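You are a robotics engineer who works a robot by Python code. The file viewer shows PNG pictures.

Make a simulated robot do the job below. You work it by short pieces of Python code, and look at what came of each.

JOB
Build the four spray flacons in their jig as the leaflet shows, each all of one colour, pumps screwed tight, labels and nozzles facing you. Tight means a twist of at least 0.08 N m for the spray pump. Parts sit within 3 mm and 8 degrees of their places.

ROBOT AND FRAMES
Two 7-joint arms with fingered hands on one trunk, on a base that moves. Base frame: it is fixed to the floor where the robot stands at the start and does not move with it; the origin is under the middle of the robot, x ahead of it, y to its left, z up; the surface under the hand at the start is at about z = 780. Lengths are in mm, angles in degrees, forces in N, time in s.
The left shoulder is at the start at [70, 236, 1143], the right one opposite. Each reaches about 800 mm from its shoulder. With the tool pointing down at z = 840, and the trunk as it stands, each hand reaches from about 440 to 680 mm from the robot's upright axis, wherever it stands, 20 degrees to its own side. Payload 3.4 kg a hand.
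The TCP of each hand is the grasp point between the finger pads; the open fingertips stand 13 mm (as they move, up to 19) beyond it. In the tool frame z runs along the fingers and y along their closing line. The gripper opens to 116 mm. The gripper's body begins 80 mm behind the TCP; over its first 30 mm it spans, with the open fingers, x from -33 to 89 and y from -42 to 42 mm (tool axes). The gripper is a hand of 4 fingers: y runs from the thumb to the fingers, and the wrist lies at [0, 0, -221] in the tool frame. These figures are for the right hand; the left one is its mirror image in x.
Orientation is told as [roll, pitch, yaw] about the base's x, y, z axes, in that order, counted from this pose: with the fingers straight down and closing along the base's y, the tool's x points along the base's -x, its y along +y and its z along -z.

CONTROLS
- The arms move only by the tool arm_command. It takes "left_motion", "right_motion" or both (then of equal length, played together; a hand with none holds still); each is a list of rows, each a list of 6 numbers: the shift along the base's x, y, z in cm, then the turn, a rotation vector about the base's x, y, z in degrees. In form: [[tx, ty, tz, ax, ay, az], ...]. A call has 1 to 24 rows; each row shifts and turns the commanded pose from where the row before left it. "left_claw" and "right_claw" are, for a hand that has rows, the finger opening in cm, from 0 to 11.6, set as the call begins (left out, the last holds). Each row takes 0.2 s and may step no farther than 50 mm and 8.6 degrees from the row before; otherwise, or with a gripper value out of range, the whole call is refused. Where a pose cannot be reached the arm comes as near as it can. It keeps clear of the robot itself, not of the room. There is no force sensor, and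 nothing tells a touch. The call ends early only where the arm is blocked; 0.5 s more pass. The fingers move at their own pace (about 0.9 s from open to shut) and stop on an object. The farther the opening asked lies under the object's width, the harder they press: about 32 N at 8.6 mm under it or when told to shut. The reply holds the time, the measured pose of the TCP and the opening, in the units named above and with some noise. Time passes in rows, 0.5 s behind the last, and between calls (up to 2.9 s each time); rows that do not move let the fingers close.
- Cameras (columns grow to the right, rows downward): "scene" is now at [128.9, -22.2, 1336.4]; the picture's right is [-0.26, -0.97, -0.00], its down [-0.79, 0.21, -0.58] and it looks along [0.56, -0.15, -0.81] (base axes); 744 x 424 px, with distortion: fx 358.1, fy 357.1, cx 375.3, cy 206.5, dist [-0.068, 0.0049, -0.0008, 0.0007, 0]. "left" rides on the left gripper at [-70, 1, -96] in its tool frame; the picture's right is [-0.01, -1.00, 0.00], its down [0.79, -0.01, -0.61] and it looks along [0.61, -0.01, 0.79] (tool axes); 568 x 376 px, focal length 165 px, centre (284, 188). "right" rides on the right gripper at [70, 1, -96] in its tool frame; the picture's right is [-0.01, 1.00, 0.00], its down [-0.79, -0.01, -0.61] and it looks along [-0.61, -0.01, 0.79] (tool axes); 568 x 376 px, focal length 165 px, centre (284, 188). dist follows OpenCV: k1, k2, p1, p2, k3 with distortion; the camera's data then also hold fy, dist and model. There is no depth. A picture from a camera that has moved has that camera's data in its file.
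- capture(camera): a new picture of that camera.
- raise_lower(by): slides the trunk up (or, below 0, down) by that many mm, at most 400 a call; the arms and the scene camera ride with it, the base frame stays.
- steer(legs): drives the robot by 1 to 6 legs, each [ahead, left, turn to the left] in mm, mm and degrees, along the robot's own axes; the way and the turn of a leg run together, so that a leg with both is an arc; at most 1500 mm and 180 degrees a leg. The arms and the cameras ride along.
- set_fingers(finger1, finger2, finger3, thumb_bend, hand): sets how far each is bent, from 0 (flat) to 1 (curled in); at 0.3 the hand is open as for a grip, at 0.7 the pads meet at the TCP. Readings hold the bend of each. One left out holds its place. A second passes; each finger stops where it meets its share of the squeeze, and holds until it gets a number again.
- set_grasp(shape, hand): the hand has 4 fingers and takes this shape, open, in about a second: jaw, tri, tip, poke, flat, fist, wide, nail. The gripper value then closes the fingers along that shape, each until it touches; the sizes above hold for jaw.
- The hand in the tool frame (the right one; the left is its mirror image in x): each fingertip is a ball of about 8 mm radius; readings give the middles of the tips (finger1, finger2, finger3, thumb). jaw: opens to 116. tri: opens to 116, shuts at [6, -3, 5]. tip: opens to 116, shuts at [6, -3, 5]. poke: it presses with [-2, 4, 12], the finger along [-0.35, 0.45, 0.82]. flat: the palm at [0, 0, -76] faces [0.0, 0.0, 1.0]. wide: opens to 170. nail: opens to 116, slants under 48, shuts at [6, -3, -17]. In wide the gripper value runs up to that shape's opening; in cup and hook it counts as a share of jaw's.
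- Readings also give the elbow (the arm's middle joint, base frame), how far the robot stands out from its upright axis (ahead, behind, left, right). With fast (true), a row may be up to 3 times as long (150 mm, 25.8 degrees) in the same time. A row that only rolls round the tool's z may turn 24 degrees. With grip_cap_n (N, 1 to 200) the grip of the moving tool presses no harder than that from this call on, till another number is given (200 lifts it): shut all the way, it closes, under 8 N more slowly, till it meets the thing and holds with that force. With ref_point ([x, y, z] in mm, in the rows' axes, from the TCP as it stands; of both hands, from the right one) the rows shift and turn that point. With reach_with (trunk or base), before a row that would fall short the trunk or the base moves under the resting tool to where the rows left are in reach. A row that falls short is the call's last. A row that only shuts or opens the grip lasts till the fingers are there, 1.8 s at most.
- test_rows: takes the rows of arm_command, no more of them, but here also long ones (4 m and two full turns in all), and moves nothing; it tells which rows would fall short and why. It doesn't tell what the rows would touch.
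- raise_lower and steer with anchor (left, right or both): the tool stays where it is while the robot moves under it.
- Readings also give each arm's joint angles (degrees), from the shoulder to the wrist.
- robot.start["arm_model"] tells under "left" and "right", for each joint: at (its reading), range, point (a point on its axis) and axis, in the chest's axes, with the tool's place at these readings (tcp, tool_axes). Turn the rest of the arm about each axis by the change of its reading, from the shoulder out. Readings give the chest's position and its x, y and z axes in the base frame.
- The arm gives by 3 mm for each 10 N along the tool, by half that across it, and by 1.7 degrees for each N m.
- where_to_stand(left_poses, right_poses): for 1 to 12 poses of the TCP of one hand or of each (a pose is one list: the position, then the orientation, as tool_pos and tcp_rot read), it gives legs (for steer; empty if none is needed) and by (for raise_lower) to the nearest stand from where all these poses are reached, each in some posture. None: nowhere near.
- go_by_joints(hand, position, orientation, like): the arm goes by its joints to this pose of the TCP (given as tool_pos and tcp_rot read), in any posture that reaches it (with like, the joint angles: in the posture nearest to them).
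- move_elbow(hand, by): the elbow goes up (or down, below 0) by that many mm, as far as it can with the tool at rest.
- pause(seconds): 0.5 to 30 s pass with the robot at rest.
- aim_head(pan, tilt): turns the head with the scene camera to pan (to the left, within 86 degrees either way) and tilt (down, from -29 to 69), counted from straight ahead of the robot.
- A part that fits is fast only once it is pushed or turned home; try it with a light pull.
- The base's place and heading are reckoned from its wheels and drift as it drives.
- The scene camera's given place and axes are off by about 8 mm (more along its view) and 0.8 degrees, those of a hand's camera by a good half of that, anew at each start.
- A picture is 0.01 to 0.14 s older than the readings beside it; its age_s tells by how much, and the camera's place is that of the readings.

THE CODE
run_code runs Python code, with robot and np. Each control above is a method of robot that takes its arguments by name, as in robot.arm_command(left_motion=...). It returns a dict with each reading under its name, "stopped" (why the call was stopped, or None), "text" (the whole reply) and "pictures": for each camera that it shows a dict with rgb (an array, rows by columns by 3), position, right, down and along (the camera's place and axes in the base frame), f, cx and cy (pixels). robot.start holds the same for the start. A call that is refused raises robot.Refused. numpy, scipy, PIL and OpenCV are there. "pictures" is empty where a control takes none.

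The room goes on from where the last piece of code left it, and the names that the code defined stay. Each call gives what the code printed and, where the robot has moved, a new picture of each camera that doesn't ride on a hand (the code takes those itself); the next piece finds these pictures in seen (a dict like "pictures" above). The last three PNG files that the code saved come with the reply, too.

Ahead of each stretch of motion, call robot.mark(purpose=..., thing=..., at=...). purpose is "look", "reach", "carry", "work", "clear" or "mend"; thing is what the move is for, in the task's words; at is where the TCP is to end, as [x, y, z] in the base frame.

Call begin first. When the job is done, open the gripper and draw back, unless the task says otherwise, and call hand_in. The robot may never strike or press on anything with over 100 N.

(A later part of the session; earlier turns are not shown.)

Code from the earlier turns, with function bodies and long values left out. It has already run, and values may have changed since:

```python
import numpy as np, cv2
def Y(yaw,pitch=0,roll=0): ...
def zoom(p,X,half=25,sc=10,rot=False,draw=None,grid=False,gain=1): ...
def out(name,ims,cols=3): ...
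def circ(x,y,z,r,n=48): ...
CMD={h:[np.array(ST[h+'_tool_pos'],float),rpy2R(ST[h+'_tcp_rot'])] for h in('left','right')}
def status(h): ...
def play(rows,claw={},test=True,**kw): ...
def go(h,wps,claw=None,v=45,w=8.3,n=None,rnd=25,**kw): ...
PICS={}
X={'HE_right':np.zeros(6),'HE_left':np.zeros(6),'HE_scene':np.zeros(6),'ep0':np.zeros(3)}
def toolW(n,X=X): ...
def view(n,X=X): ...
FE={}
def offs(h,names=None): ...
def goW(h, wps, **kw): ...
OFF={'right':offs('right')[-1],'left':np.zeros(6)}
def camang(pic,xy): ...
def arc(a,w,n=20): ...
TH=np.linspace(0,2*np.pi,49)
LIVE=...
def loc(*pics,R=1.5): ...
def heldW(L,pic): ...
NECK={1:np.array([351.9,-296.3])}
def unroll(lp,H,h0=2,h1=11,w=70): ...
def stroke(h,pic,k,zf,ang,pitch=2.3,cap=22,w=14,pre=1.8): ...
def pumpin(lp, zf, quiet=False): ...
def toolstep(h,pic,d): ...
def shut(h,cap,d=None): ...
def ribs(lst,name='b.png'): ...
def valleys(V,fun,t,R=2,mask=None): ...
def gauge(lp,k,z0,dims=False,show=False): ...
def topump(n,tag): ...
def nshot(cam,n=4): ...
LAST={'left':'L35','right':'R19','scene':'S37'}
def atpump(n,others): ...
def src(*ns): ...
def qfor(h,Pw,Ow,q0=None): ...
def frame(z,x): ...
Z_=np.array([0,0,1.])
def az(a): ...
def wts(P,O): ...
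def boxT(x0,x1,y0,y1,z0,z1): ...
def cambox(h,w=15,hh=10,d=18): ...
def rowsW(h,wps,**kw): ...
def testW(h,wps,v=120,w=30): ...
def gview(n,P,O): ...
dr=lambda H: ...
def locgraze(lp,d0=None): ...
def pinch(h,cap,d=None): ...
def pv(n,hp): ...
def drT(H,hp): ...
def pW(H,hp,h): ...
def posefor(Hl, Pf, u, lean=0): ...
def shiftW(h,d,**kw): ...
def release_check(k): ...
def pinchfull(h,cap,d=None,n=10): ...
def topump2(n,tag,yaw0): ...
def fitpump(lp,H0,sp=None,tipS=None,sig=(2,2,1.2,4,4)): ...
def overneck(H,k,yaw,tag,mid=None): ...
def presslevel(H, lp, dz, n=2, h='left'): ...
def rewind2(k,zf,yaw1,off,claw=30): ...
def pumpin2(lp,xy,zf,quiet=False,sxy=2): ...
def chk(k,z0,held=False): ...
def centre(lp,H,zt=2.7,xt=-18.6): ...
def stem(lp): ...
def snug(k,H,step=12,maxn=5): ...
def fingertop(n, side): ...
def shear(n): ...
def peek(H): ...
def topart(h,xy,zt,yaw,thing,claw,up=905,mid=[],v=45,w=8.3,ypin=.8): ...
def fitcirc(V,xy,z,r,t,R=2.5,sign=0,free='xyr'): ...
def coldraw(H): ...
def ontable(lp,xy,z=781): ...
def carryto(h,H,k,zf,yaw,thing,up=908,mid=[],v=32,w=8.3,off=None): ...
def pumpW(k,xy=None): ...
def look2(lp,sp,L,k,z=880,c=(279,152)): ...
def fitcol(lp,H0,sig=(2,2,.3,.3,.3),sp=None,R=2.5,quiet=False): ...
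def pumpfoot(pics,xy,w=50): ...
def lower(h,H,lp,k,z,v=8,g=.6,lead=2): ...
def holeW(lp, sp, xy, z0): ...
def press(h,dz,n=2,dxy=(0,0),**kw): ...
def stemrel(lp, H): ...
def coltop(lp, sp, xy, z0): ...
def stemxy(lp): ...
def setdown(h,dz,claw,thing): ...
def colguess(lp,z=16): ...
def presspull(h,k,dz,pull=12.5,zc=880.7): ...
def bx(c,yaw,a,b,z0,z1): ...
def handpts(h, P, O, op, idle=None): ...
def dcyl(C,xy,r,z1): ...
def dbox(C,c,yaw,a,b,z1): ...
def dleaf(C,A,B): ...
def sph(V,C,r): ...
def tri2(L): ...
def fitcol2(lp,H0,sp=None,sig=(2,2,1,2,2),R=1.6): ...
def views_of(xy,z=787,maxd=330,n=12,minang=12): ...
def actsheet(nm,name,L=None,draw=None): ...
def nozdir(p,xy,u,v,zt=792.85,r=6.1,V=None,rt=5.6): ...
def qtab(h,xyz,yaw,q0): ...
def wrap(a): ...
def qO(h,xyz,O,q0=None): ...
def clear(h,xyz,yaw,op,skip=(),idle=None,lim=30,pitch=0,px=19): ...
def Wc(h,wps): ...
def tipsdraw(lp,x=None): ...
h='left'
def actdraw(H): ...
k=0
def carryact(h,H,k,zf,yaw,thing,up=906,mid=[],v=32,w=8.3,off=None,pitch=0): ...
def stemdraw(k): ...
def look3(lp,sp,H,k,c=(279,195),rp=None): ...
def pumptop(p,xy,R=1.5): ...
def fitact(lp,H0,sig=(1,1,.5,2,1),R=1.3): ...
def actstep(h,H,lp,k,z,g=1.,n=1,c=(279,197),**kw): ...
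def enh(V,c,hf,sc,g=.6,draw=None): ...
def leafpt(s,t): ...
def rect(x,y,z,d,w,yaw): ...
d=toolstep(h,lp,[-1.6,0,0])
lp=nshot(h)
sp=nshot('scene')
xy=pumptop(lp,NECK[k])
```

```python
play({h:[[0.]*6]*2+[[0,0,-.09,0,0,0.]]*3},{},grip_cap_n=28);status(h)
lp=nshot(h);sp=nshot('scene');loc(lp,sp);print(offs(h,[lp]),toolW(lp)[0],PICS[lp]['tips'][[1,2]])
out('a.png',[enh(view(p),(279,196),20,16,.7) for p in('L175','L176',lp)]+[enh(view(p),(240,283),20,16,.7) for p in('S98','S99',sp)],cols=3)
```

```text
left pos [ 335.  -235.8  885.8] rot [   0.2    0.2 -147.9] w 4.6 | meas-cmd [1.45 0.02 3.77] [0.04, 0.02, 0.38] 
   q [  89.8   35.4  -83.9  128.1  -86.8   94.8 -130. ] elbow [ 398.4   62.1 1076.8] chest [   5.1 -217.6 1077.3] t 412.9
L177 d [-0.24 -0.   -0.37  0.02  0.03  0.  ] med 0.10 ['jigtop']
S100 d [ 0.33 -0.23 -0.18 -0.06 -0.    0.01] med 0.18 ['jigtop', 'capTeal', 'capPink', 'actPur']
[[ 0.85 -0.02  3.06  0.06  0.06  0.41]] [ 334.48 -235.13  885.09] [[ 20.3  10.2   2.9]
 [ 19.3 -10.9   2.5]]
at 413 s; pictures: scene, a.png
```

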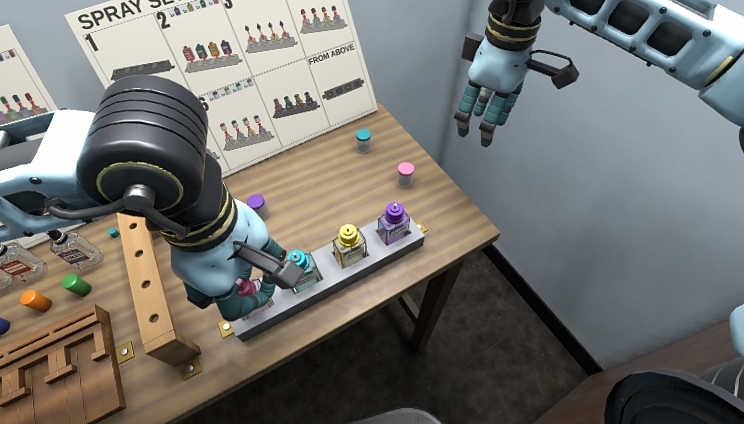

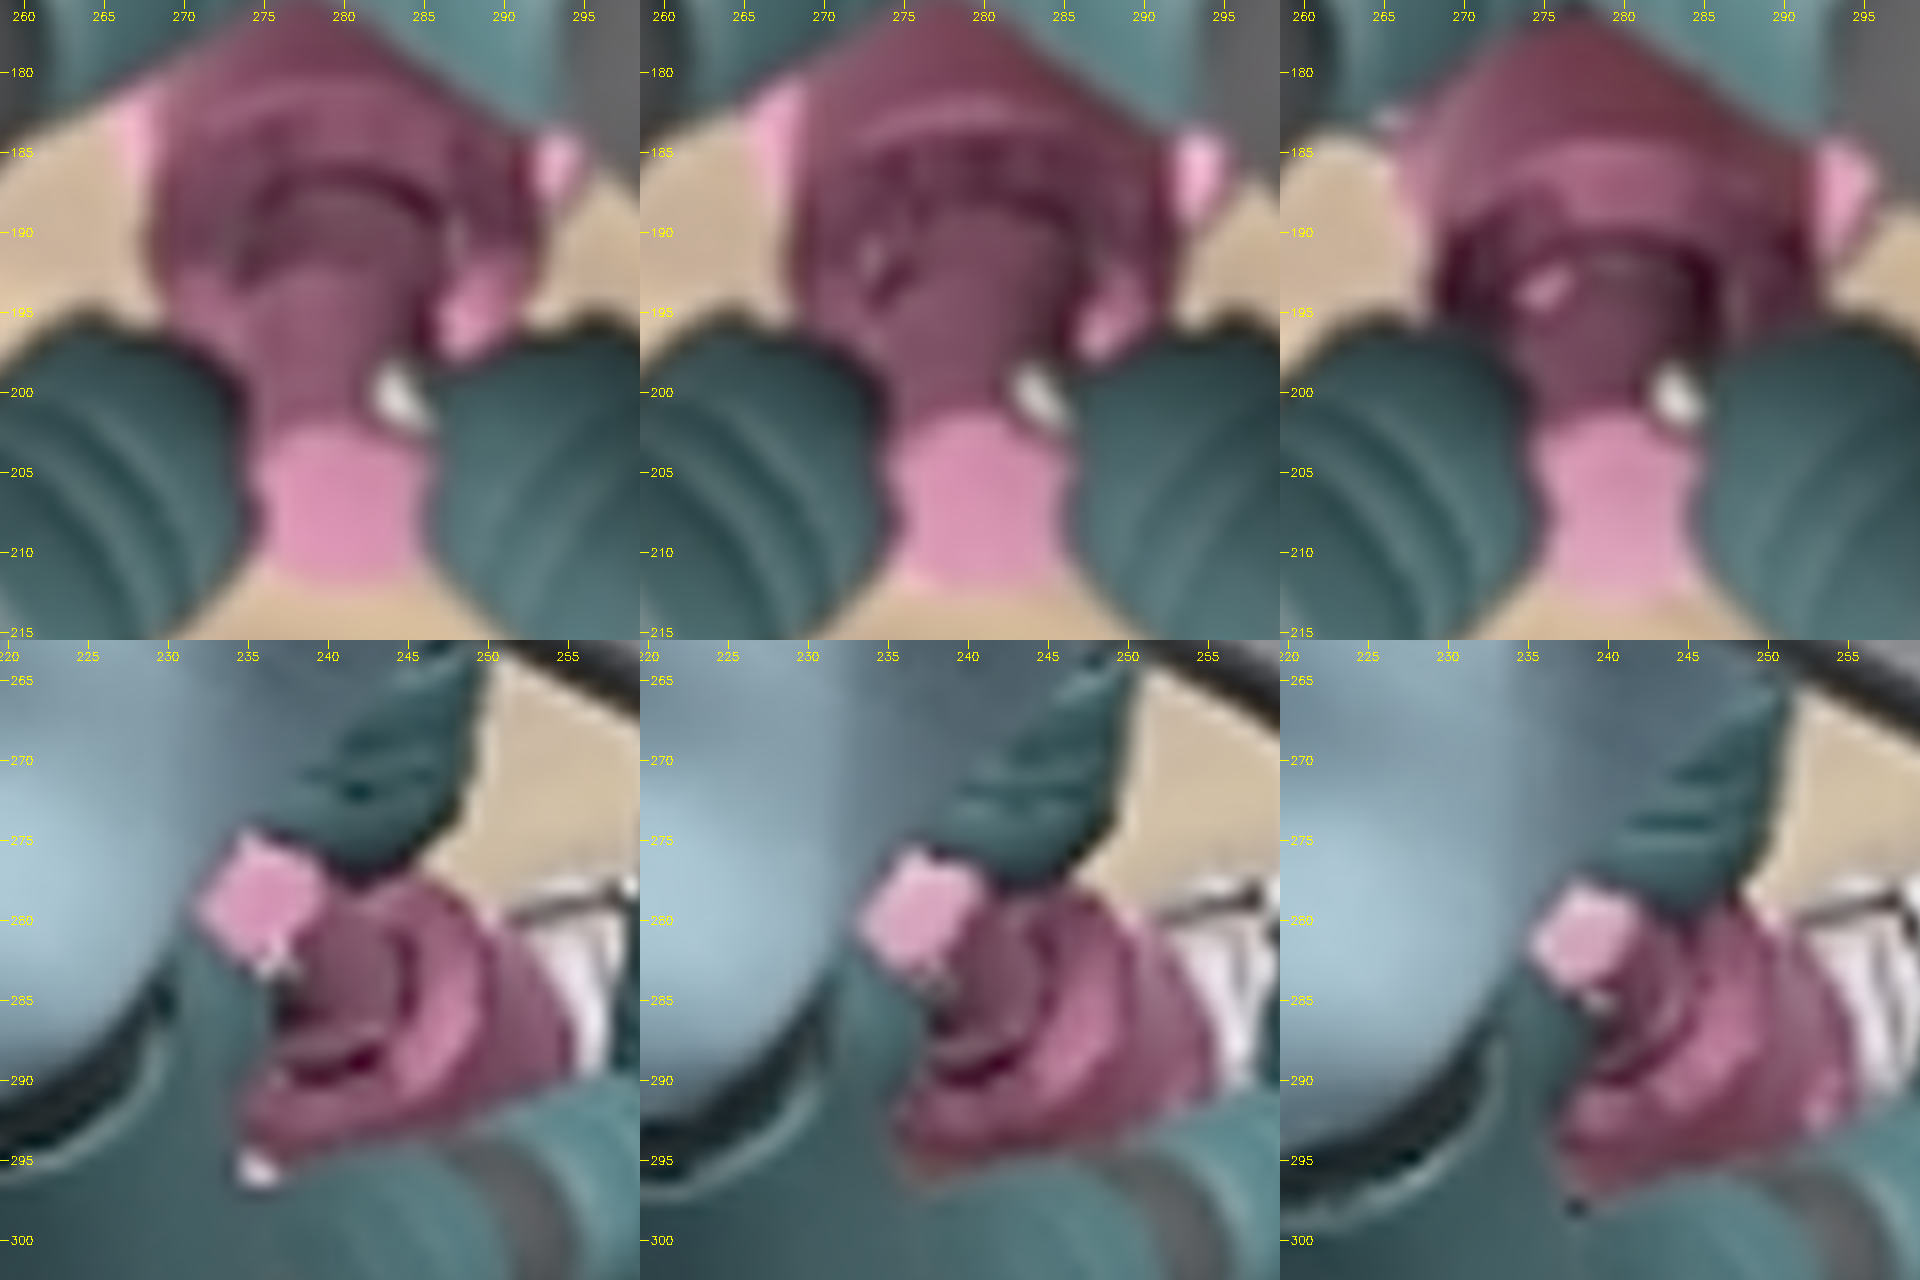

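```python
play({h:[[0,0,.2,0,0,0.]]*2},{});status(h)
l1=nshot(h);s1=nshot('scene');loc(l1,s1);print(offs(h,[l1]),toolW(l1)[0],PICS[l1]['tips'][[1,2]])
play({h:[[0,0,.2,0,0,0.]]*2},{});status(h)
lp=nshot(h);sp=nshot('scene');loc(lp,sp);print(offs(h,[lp]),toolW(lp)[0],PICS[lp]['tips'][[1,2]])
out('a.png',[enh(view(p),(279,196),20,16,.7) for p in('L177',l1,lp)]+[enh(view(p),(240,283),20,16,.7) for p in('S100',s1,sp)],cols=3)
```

```text
left pos [ 334.8 -237.4  886.2] rot [   0.1    0.  -147.8] w 4.5 | meas-cmd [ 1.25 -1.58  0.17] [0.02, 0.25, 0.48] 
   q [  89.9   35.1  -83.7  128.   -86.5   94.8 -129.9] elbow [ 399.1   60.7 1080.3] chest [   4.7 -218.7 1077.2] t 413.7
L178 d [-0.36 -0.   -0.26  0.03  0.02 -0.03] med 0.07 ['jigtop']
S101 d [ 0.37 -0.19 -0.11 -0.06 -0.    0.01] med 0.14 ['jigtop', 'capTeal', 'capPink', 'actPur']
[[ 0.27 -2.28  0.31 -0.01  0.29  0.41]] [ 333.89 -237.39  886.34] [[ 20.3  10.2   2.9]
 [ 19.3 -10.9   2.5]]
left pos [ 333.1 -236.9  890.5] rot [   0.2   -0.1 -147.8] w 4.5 | meas-cmd [-0.45 -1.08  0.47] [-0.12, 0.28, 0.48] 
   q [  90.2   35.3  -83.2  128.   -85.8   95.1 -129.9] elbow [ 399.6   60.8 1079.9] chest [   4.7 -218.7 1077.3] t 414.6
L179 d [ 0.06 -0.16  0.05 -0.02 -0.01  0.02] med 0.10 ['jigtop']
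S102 d [-0.04 -0.24  0.33 -0.   -0.04 -0.01] med 0.16 ['jigtop', 'capTeal', 'capPink', 'actYel', 'actPur']
[[-0.08 -0.96  0.52 -0.08  0.3   0.47]] [ 333.54 -236.07  890.55] [[ 20.3  10.2   2.9]
 [ 19.3 -10.9   2.5]]
at 415 s; pictures: scene, a.png
```

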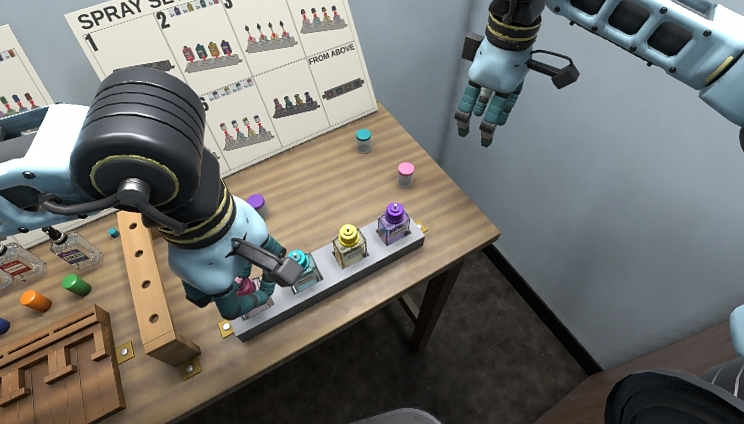

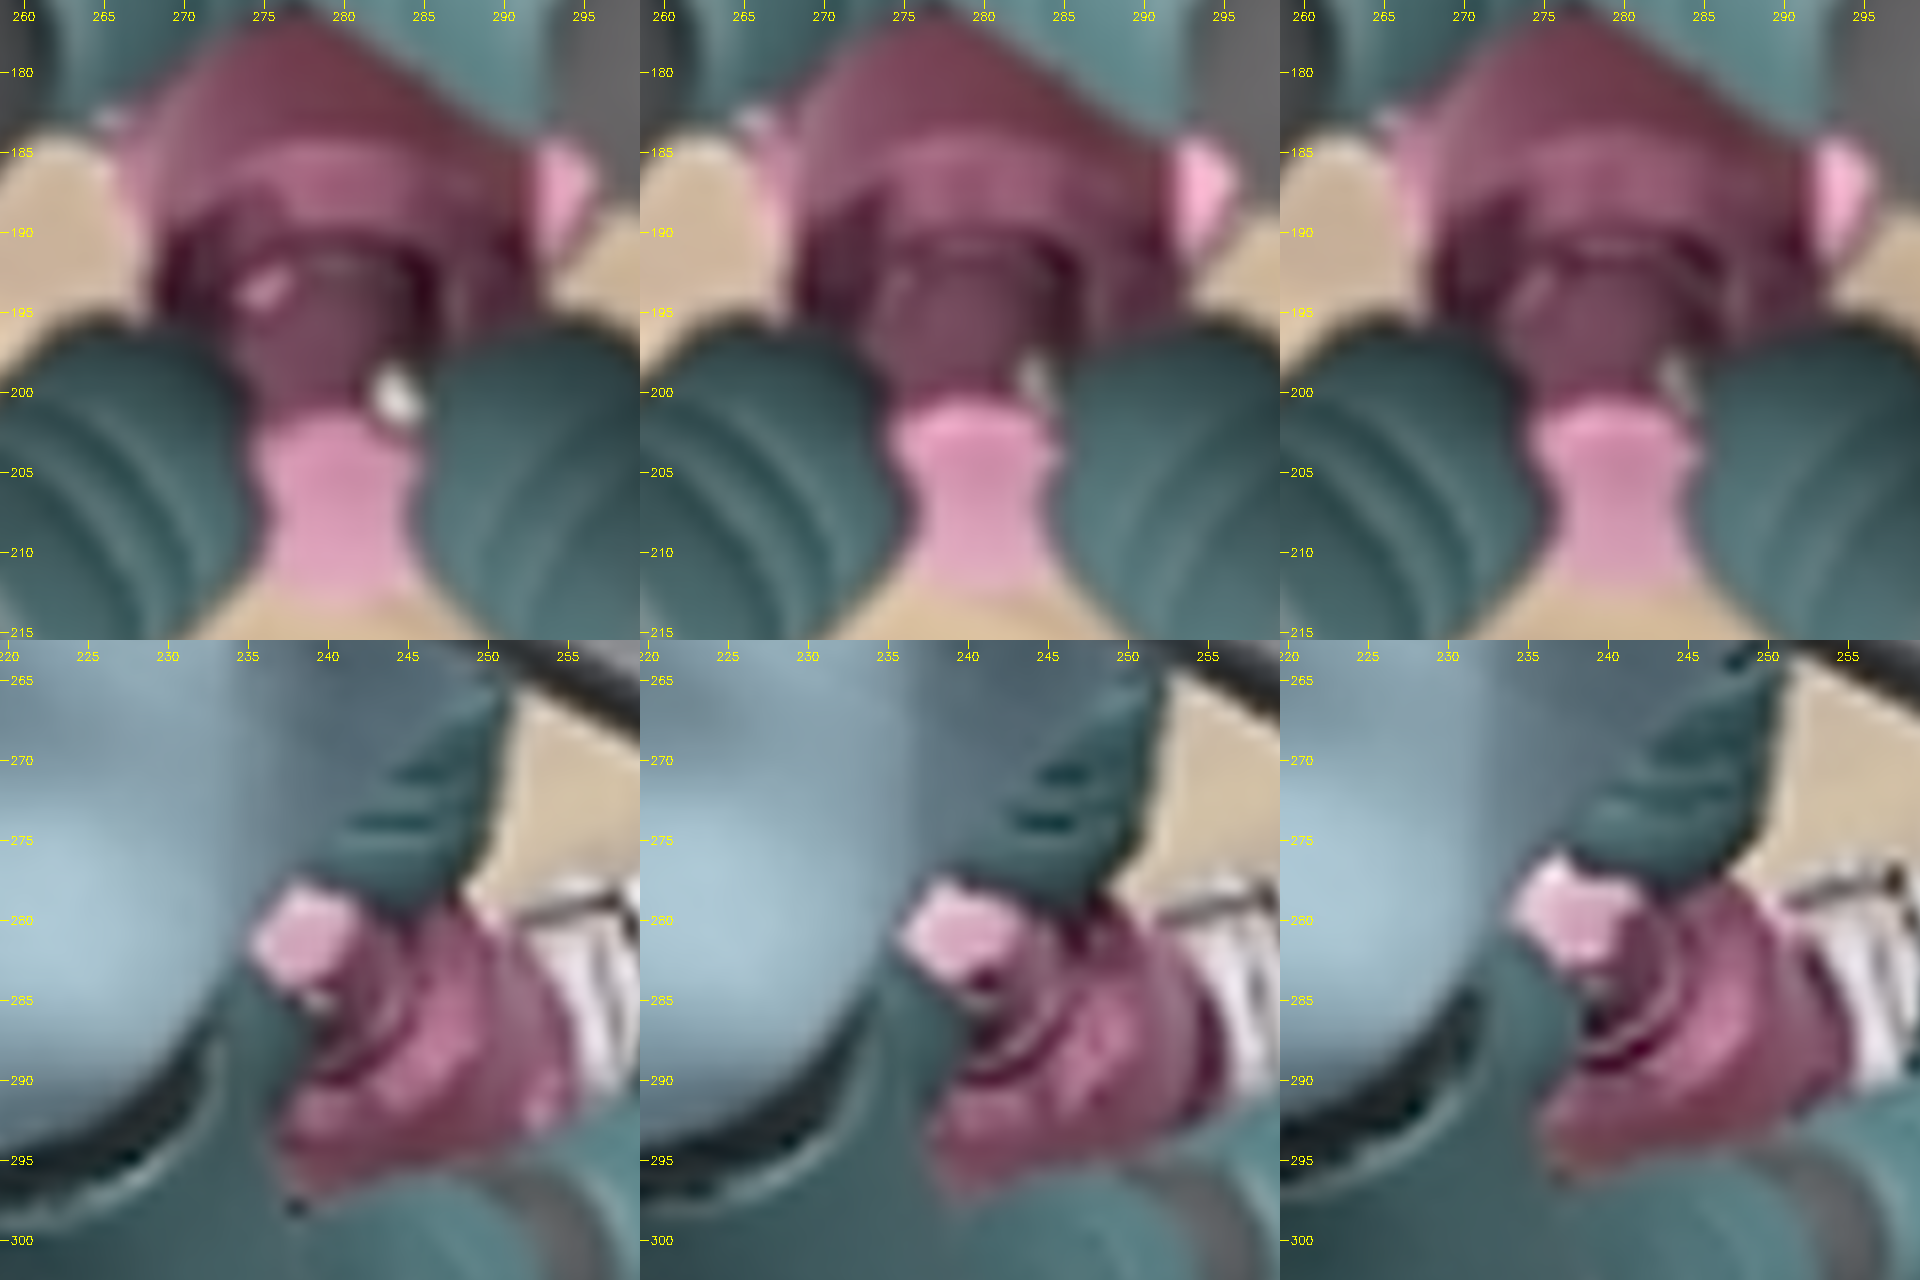

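```python
play({h:[[0.02,0.03,-.23,0,0,0.]]*5},{});status(h)
l1=nshot(h);s1=nshot('scene');loc(l1,s1);print(offs(h,[l1]),toolW(l1)[0],PICS[l1]['tips'][[1,2]])
robot.mark(purpose='clear',thing='pink nozzle',at=[334.,-235.,910.])
play({h:[[0,0,.35,0,0,0.]]*2},{})
play({h:[[0.]*6]*3},{h:24});status(h)
lp=nshot(h);sp=nshot('scene');loc(lp,sp);print(offs(h,[lp]),toolW(lp)[0],PICS[lp]['tips'][[1,2]])
out('a.png',[enh(view(p),(279,196),20,16,.7) for p in('L177',l1,lp)]+[enh(view(p),(240,283),20,16,.7) for p in('S100',s1,sp)],cols=3)
```

```text
left pos [ 335.3 -235.   884.2] rot [   0.4    0.2 -147.8] w 5.1 | meas-cmd [ 0.75 -0.68  5.67] [-0.13, -0.08, 0.48] 
   q [  89.5   35.7  -84.   128.3  -87.3   94.7 -130.2] elbow [ 393.3   66.5 1077.3] chest [   3.9 -218.9 1078. ] t 415.9
L180 d [ 0.39  0.    0.05  0.   -0.01  0.  ] med 0.10 ['jigtop']
S103 d [ 0.11 -0.3   0.26  0.01 -0.03 -0.  ] med 0.18 ['jigtop', 'capTeal', 'capPink', 'actPur']
[[ 0.23 -0.94  5.17 -0.06 -0.08  0.46]] [ 334.85 -234.55  883.7 ] [[ 20.3  10.2   2.9]
 [ 19.3 -10.9   2.5]]
left pos [ 335.4 -235.9  885.9] rot [   0.1   -0.1 -147.8] w 23.4 | meas-cmd [ 0.85 -1.58  0.37] [-0.04, 0.33, 0.48] 
   q [  89.7   35.6  -83.6  128.1  -86.6   94.9 -130.2] elbow [ 395.8   64.3 1081.2] chest [   5.5 -218.6 1077.6] t 417.9
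L181 d [-0.34 -0.46 -0.28 -0.03  0.01 -0.02] med 0.07 ['jigtop']
S104 d [-0.05 -0.28  0.27 -0.01 -0.03 -0.03] med 0.14 ['jigtop', 'capTeal', 'capPink', 'actPur']
[[ 0.38 -2.01 -0.25 -0.08  0.31  0.44]] [ 335.   -235.63  885.28] [[ 18.8  20.9   5.1]
 [ 18.7 -21.7   4. ]]
at 418 s; pictures: scene, a.png
```

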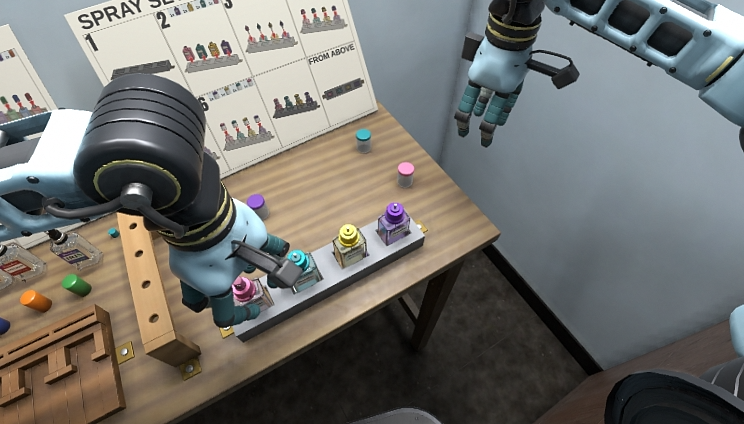

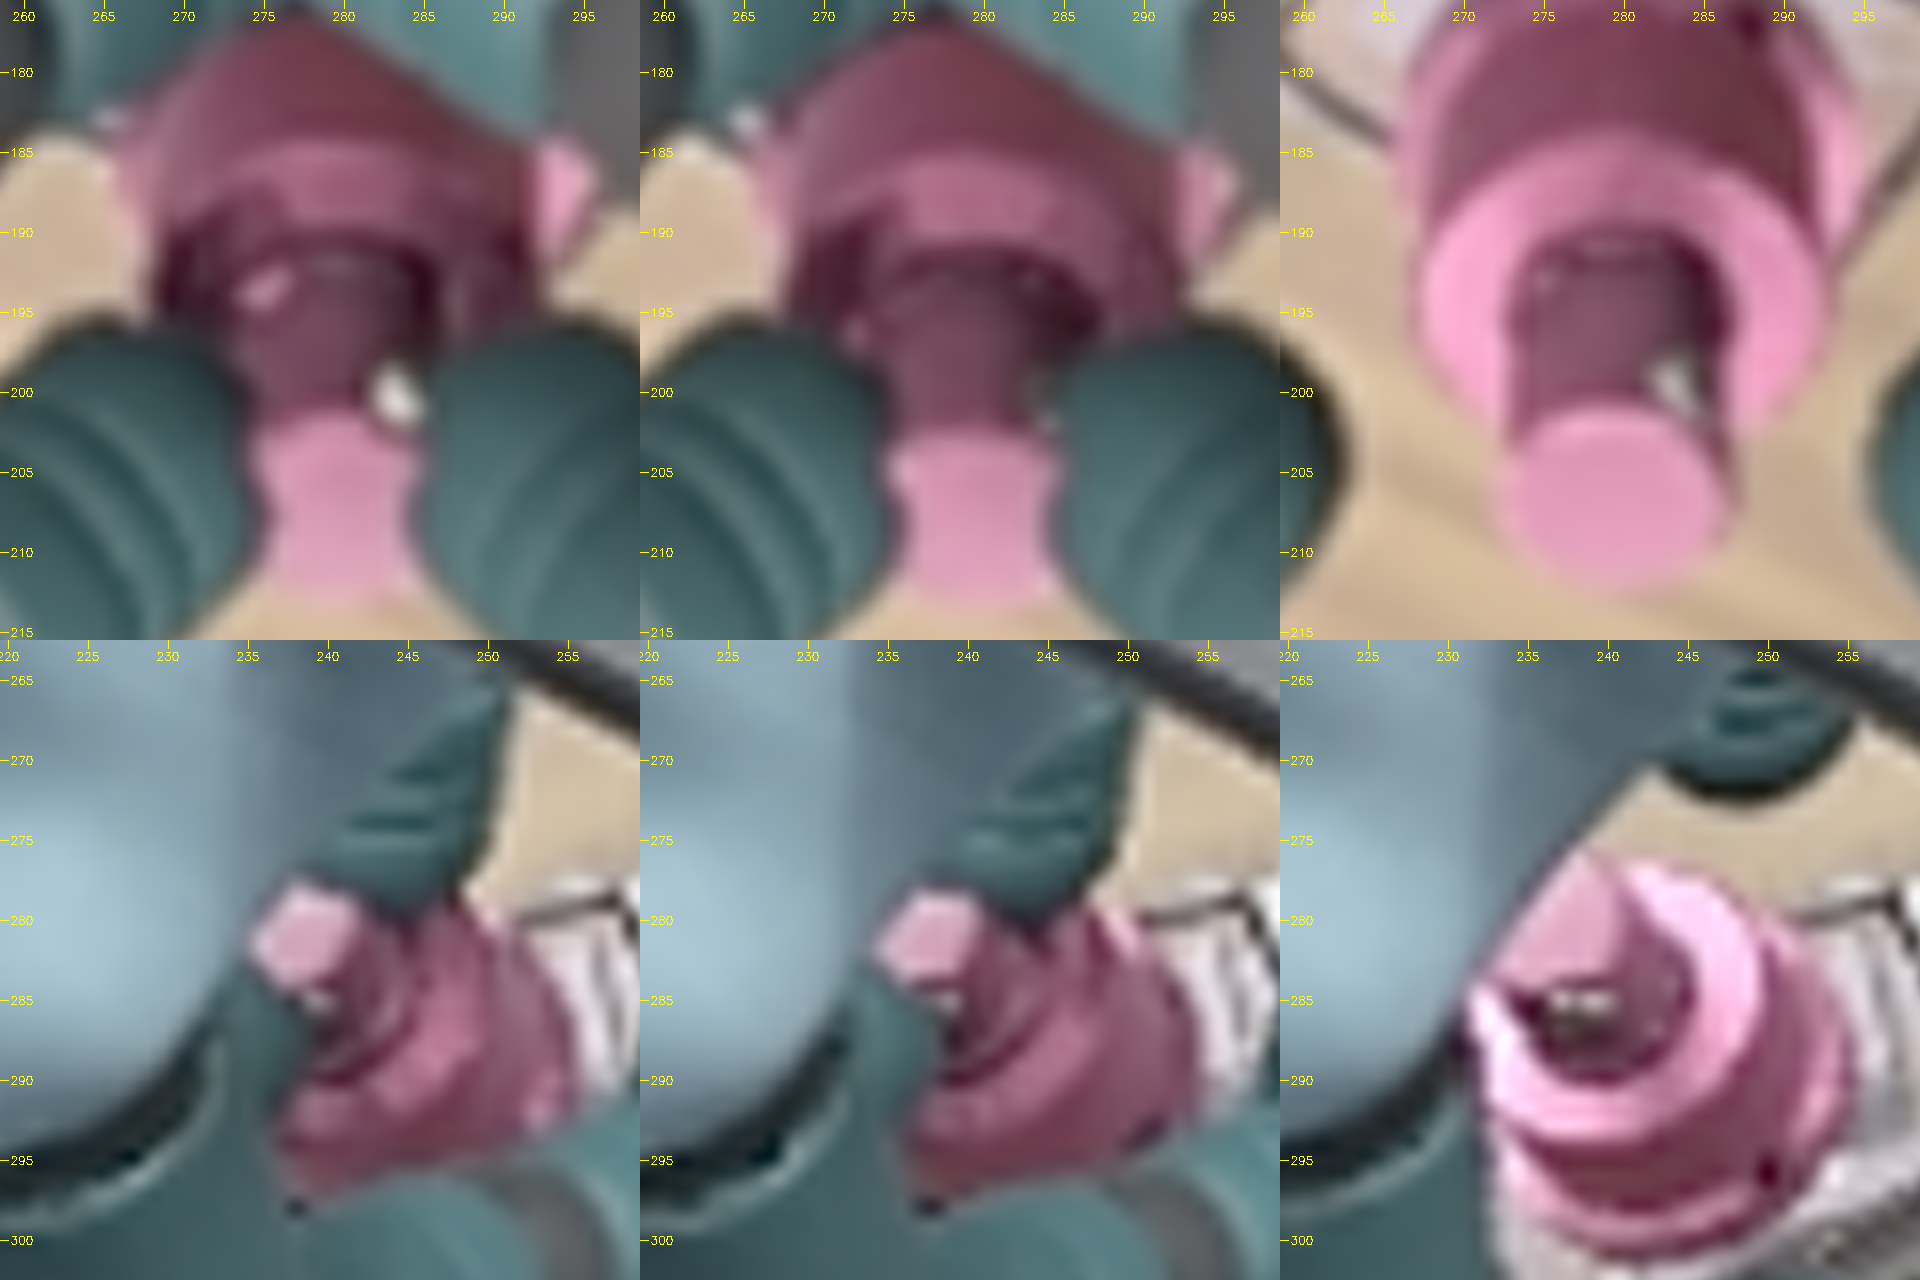

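```python
V=view(lp)
cc,e=fitcirc(V,NECK[k],870,10.9,np.r_[arc(camang(lp,NECK[k])+np.pi/2,50,16),arc(camang(lp,NECK[k])-np.pi/2,50,16),arc(camang(lp,NECK[k]),30,10)],R=1.5,free='xyr');print('collar',cc,e)
ct,e=fitcirc(V,cc[:2],886,5.75,np.linspace(0,2*np.pi,40,endpoint=False),R=1.5,free='zr');print('top',ct,e)
def nozring(xy,zt,a,r=6.05,rr=2.1,dz=3.3):
    c=np.r_[xy[:2],zt-dz]+r*az(a);return c+rr*(np.outer(np.cos(TH),az(a+90))+np.outer(np.sin(TH),Z_))
def nozview(p,xy,zt,a,hf=12,sc=26,g=.7): return enh(view(p),np.r_[xy[:2],zt-3],hf,sc,g,draw=[(nozring(xy,zt,a),(0,255,0)),circ(*xy[:2],zt,5.75)])
out('a.png',[nozview(lp,cc,ct[2],180),nozview('L168',[454.2,-188.3],792.85,-154),nozview(sp,NECK[k],ct[2],180),nozview('L43',[453.9,-188.2],792.85,-154.5,hf=52,sc=6),nozview('L114',[454.2,-188.2],792.85,-154,hf=20,sc=15),nozview('L167',[454.2,-188.3],792.85,-154)],cols=3)
```

```text
collar [ 350.08 -225.95  870.     10.63] 0.1
top [ 350.08 -225.95  885.11    6.12] 0.12
at 418 s; pictures: a.png
```

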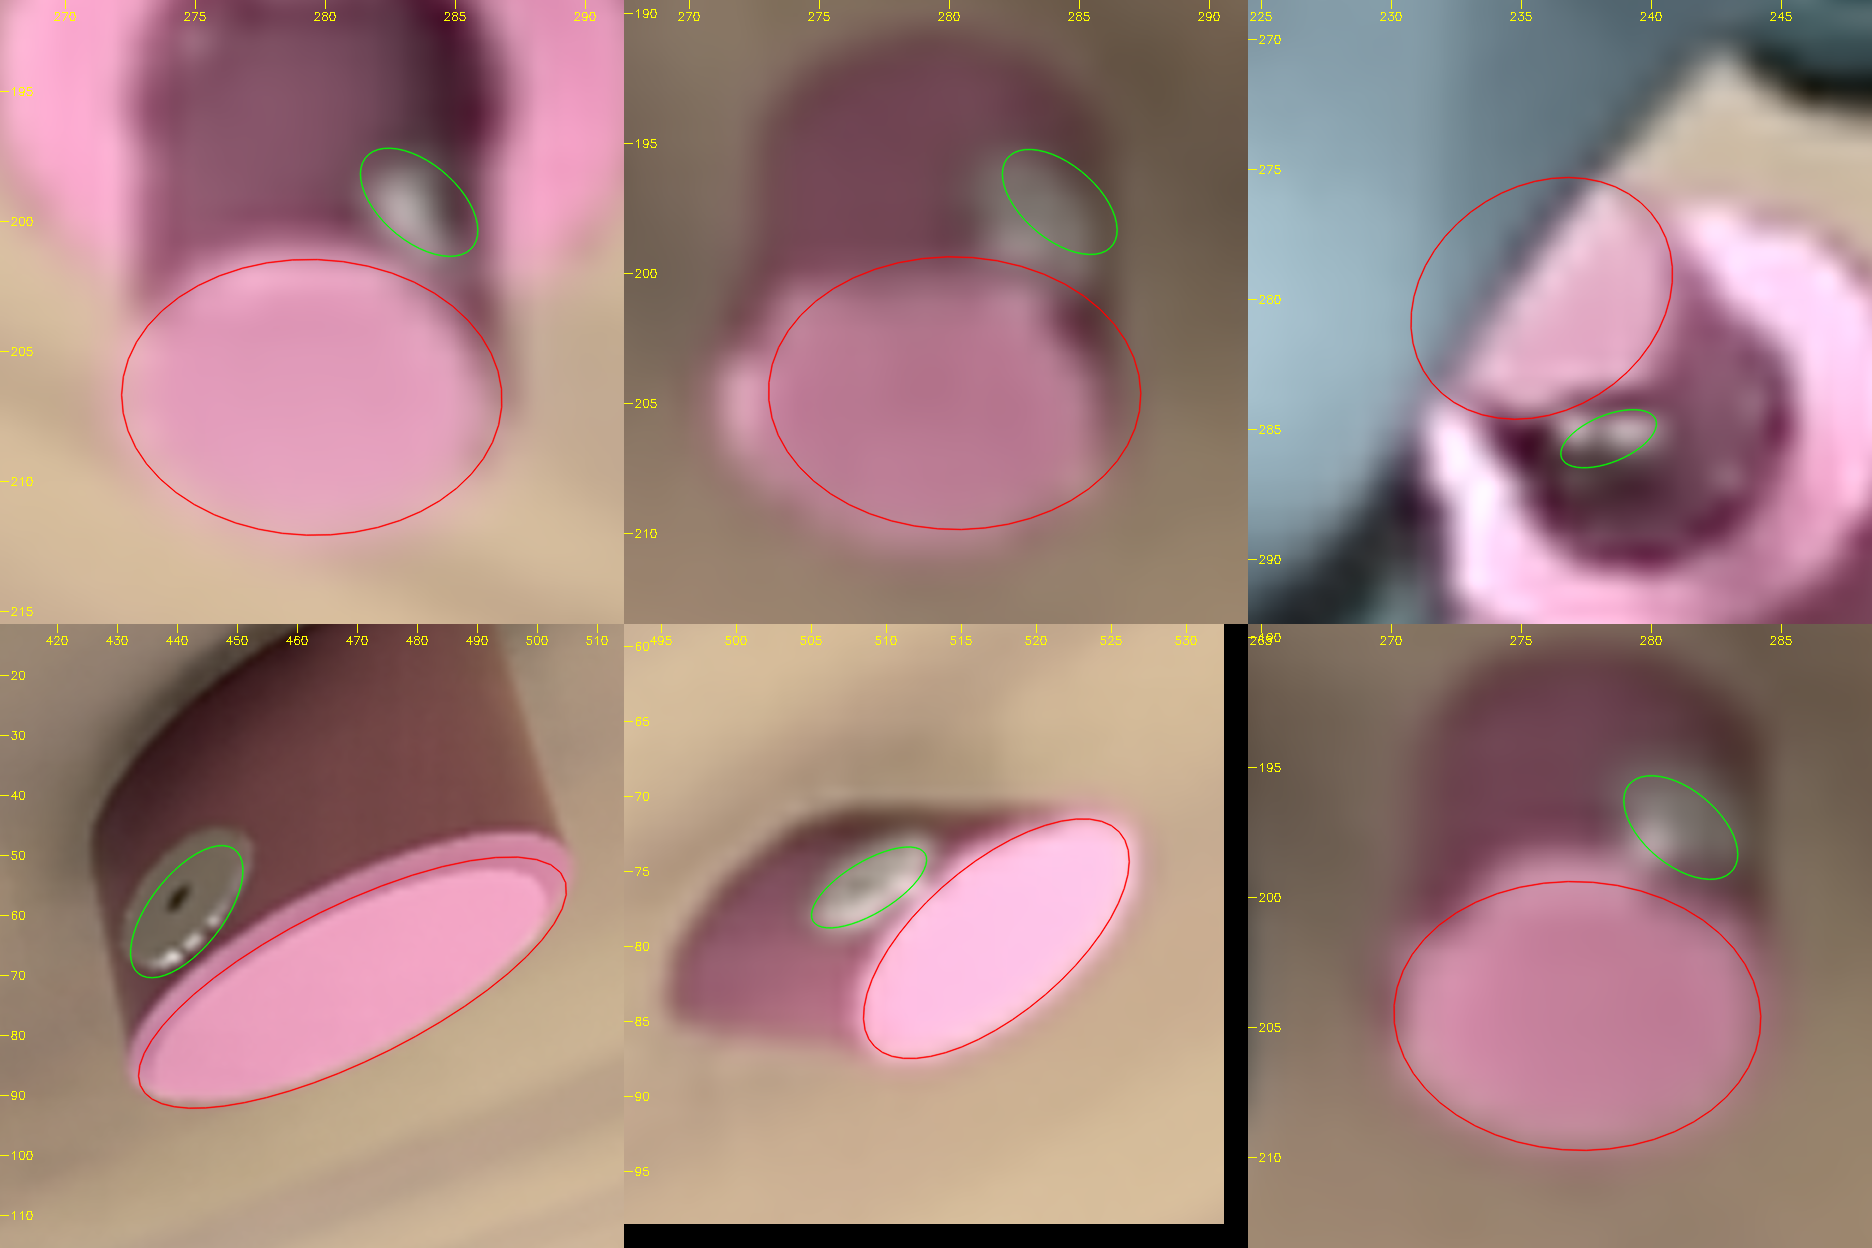

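```python
yaw=-72;OL=Y(yaw);QL=np.r_[546.5,-173.0,797]-OL@[19,.2,0];P=toolW(LAST[h])[0]
print(clear('left',[546.5,-173,795],yaw,24,skip=('actYel',),px=-19))
OFF['left']=np.array([0.6,-.3,0.2,-.2,.2,.4])
robot.mark(purpose='reach',thing='yellow nozzle',at=[float(a) for a in QL])
goW(h,[([P[0],P[1],912],None),([QL[0]-10,QL[1]-5,905],OL),([QL[0],QL[1],865],None),([QL[0],QL[1],835],None)],v=40,rnd=18)
LIVE.append('actTeal') if 'actTeal' in FE and 'actTeal' not in LIVE else None
lp=nshot(h);sp=nshot('scene');loc(lp,sp);V=view(lp);print(offs(h,[lp]),ontable(lp,X['actYel']))
out('a.png',[zoom(V,(284,170),160,3,gain=1.1),enh(V,(*X['actTeal'],787),16,30,.8)])
```

```text
{'leaf2': 24, 'rack': 21, 'actPur': 15}
left pos [ 550.8 -191.7  834. ] rot [ -0.1   0.  -71.7] w 23.3 | meas-cmd [-0.53 -0.99 -0.8 ] [-0.23, 0.29, 0.48] 
   q [ 86.   37.6 -88.   87.6 -93.2  89.3 -96.8] elbow [ 390.4   71.6 1062. ] chest [   6.  -218.5 1077.7] t 421.1
L182 d [ 0.09 -0.09 -0.17 -0.   -0.05  0.08] med 0.28 ['jigtop', 'actYel', 'actPur']
S105 d [ 0.02 -0.16  0.26 -0.03 -0.02 -0.02] med 0.11 ['jigtop', 'capTeal', 'capPink', 'actYel', 'actPur', 'actTeal']
[[-1.29 -0.68 -0.33 -0.24  0.24  0.51]] [18.78  2.1  53.46 -0.03 -0.05]
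at 421 s; pictures: scene, a.png
```

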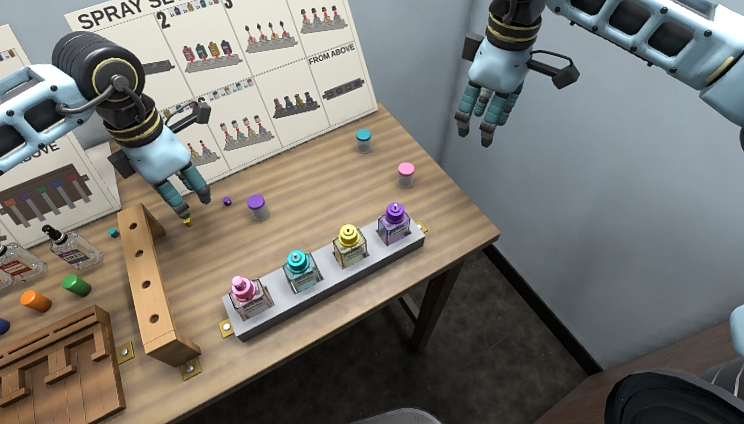

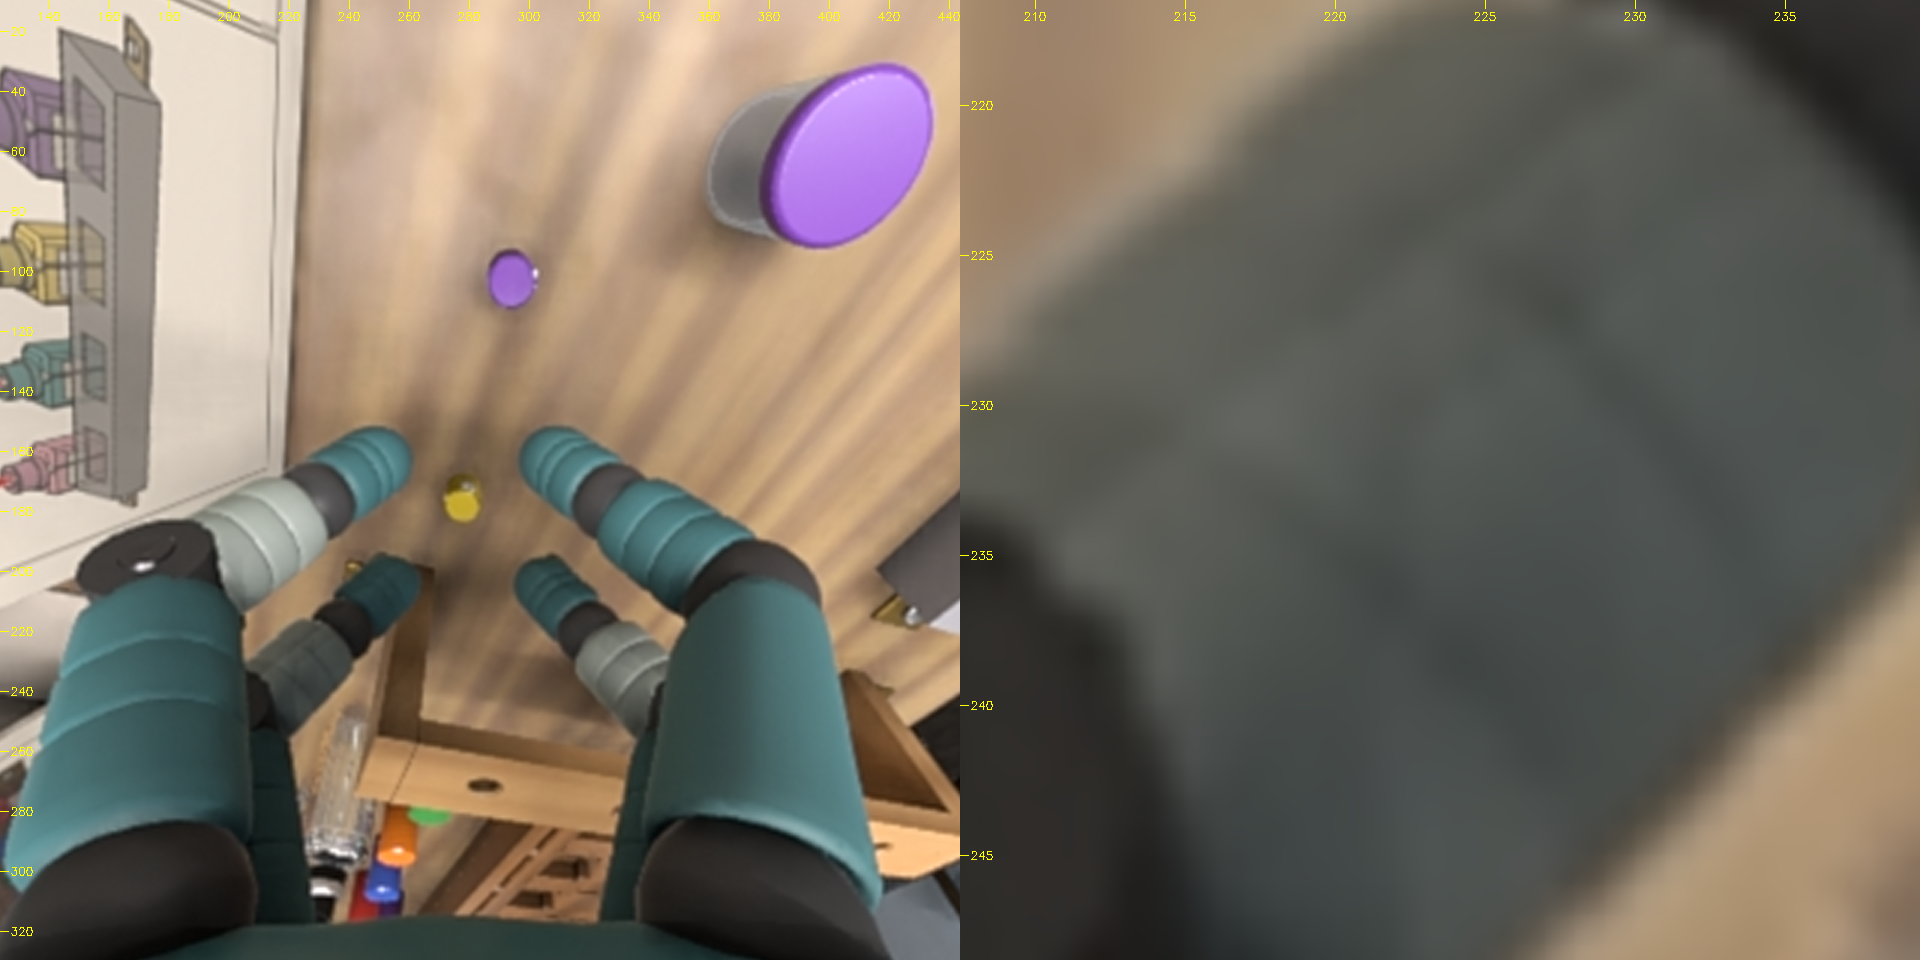

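```python
T40=np.linspace(0,2*np.pi,40,endpoint=False)
cs=[fitcirc(view(p),(505.5,-282.5),816.55,13.16,T40,R=2,free='xy') for p in('S71','S105','S93',lp,'L165')];print(cs)
X['capPurN']=np.mean([c[0][:2] for c in cs],axis=0);LIVE.append('capPurN');LIVE.remove('actTeal');loc(lp)
V=view(lp);c_,e=fitcirc(V,X['actYel'],792.85,5.8,T40,R=2,free='xyr');print(c_,ontable(lp,c_))
o=ontable(lp,c_);d=toolstep(h,lp,[o[0]-19.2,o[1]-.1,0]);P=toolW(lp)[0];C0=CMD[h][0].copy()
go(h,[(C0+[d[0],d[1],-18],None),(C0+[d[0],d[1],795.6-P[2]],None)],v=16,rnd=5)
LIVE.remove('actYel');l0=nshot(h);loc(l0);V0=view(l0);c0,e=fitcirc(V0,c_[:2],792.85,5.8,T40,R=2,free='xyr');print(toolW(l0)[0],offs(h,[l0]),c0,ontable(l0,c0))
out('a.png',[zoom(V0,(279,203),24,20,draw=[circ(*c0[:2],792.85,5.8),circ(*c0[:2],781,6),(nozring(c0,792.85,-93),(0,255,0))]+tipsdraw(l0,19),gain=1.3),zoom(V0,(284,170),160,3,gain=1.1)])
```

```text
[(array([ 506.53, -282.28,  816.55,   13.16]), 0.1), (array([ 506.6 , -282.63,  816.55,   13.16]), 0.11), (array([ 506.96, -282.59,  816.55,   13.16]), 0.2), (array([ 505.67, -282.07,  816.55,   13.16]), 0.35), (array([ 506.44, -282.34,  816.55,   13.16]), 0.25)]
L182 d [-0.11 -0.28 -0.12  0.01 -0.09  0.04] med 0.34 ['jigtop', 'actYel', 'actPur', 'capPurN']
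[ 546.65 -172.95  792.85    5.76] [18.91  2.54 53.52 -0.02 -0.  ]
left pos [ 553.6 -190.3  796.3] rot [ -0.2   0.  -71.7] w 23.3 | meas-cmd [-0.14 -0.08  0.42] [-0.26, 0.39, 0.48] 
   q [ 82.5  36.9 -89.7  85.5 -95.7  85.2 -98. ] elbow [ 391.2   69.3 1044.7] chest [   6.1 -218.4 1077.7] t 422.3
L183 d [-0.24  0.4   0.33  0.01 -0.01 -0.01] med 0.27 ['jigtop', 'actPur', 'capPurN']
[ 554.07 -190.24  796.84] [[ 0.07  0.1   0.96 -0.27  0.33  0.48]] [ 546.5  -172.73  792.85    5.67] [19.   -1.73 15.84 -0.03 -0.14]
at 422 s; pictures: scene, a.png
```

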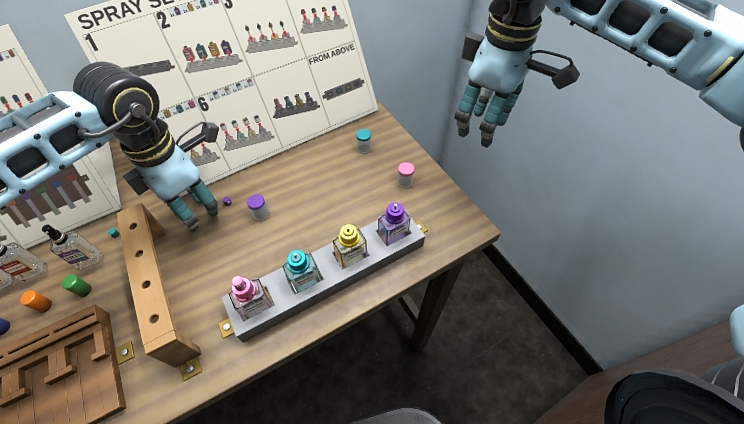

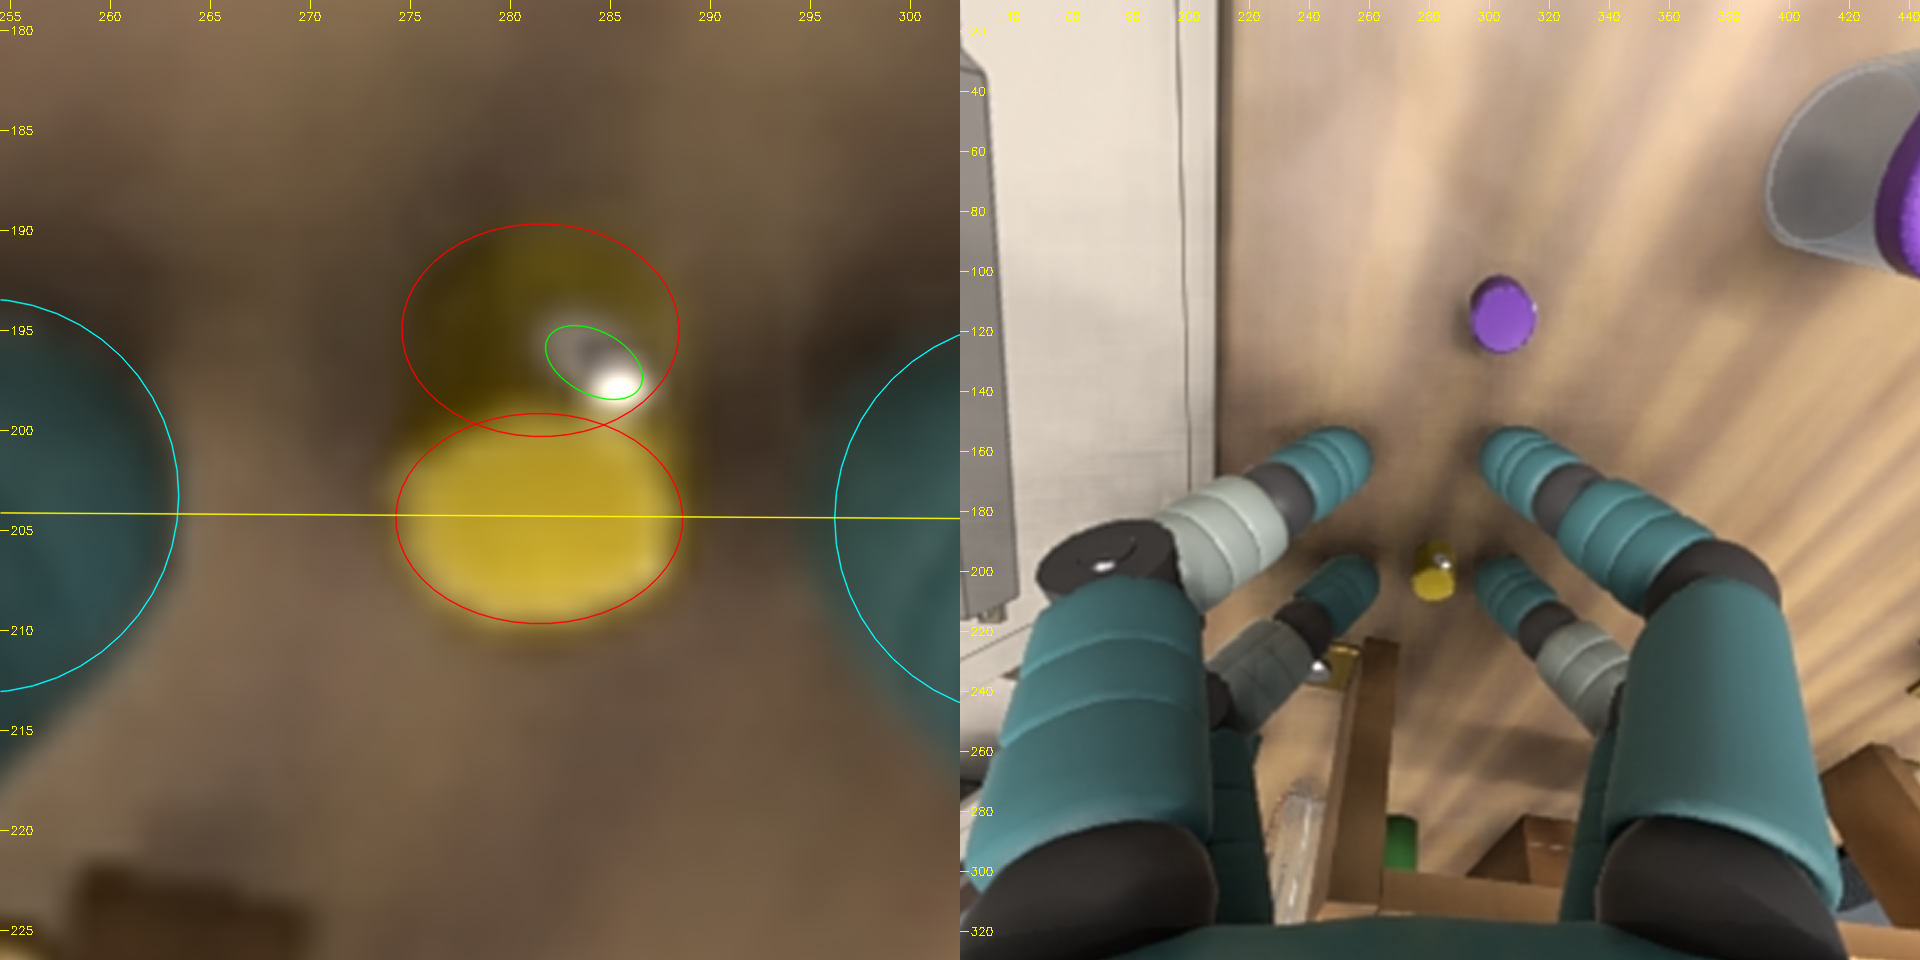

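```python
d=toolstep(h,l0,[-.3,-1.4,0]);d[2]=-1.3
robot.mark(purpose='reach',thing='yellow nozzle',at=[float(a) for a in CMD[h][0]+d])
play({h:[list(np.r_[d/10,0,0,0]),[0.]*6]},{})
l0=nshot('left');loc(l0);V0=view(l0);c0,e=fitcirc(V0,c0[:2],792.85,5.7,T40,R=2,free='xyr');print(toolW(l0)[0],offs(h,[l0]),ontable(l0,c0))
pinchfull(h,16,None,n=11)
lp=nshot('left');loc(lp);V=view(lp);print(toolW(lp)[0])
out('a.png',[zoom(V0,(279,203),24,20,draw=[circ(*c0[:2],792.85,5.8),circ(*c0[:2],781,6),(nozring(c0,792.85,-93),(0,255,0))]+tipsdraw(l0,19),gain=1.3),zoom(V,(279,203),24,20,draw=[circ(*c0[:2],792.85,5.8),circ(*c0[:2],781,6),(nozring(c0,792.85,-93),(0,255,0))]+tipsdraw(lp,19),gain=1.3)])
```

```text
L184 d [ 0.21  0.48  0.45 -0.03 -0.01 -0.05] med 0.26 ['jigtop', 'actPur', 'capPurN']
[ 552.52 -191.21  794.78] [[-0.23 -0.14  0.21 -0.34  0.31  0.42]] [18.51 -0.26 13.75 -0.1  -0.15]
left pos [ 552.7 -192.7  793.7] rot [ -0.1   0.  -71.7] w 0.6 | meas-cmd [ 0.19 -1.76 -0.88] [-0.23, 0.29, 0.48] 
   q [ 82.3  37.  -89.8  85.9 -95.8  85.  -97.7] elbow [ 394.8   68.3 1046.7] chest [   6.  -218.5 1077.7] t 425.7
   tips [[-19.3, 7.8, 4.1], [19.4, 10.1, 4.2], [19.0, -12.0, 4.5], [-18.8, -2.6, 2.5]]
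L185 d [ 0.15  0.17  0.35 -0.02 -0.06 -0.15] med 0.33 ['jigtop', 'actPur', 'capPurN']
[ 552.5  -191.51  794.74]
at 426 s; pictures: scene, a.png
```

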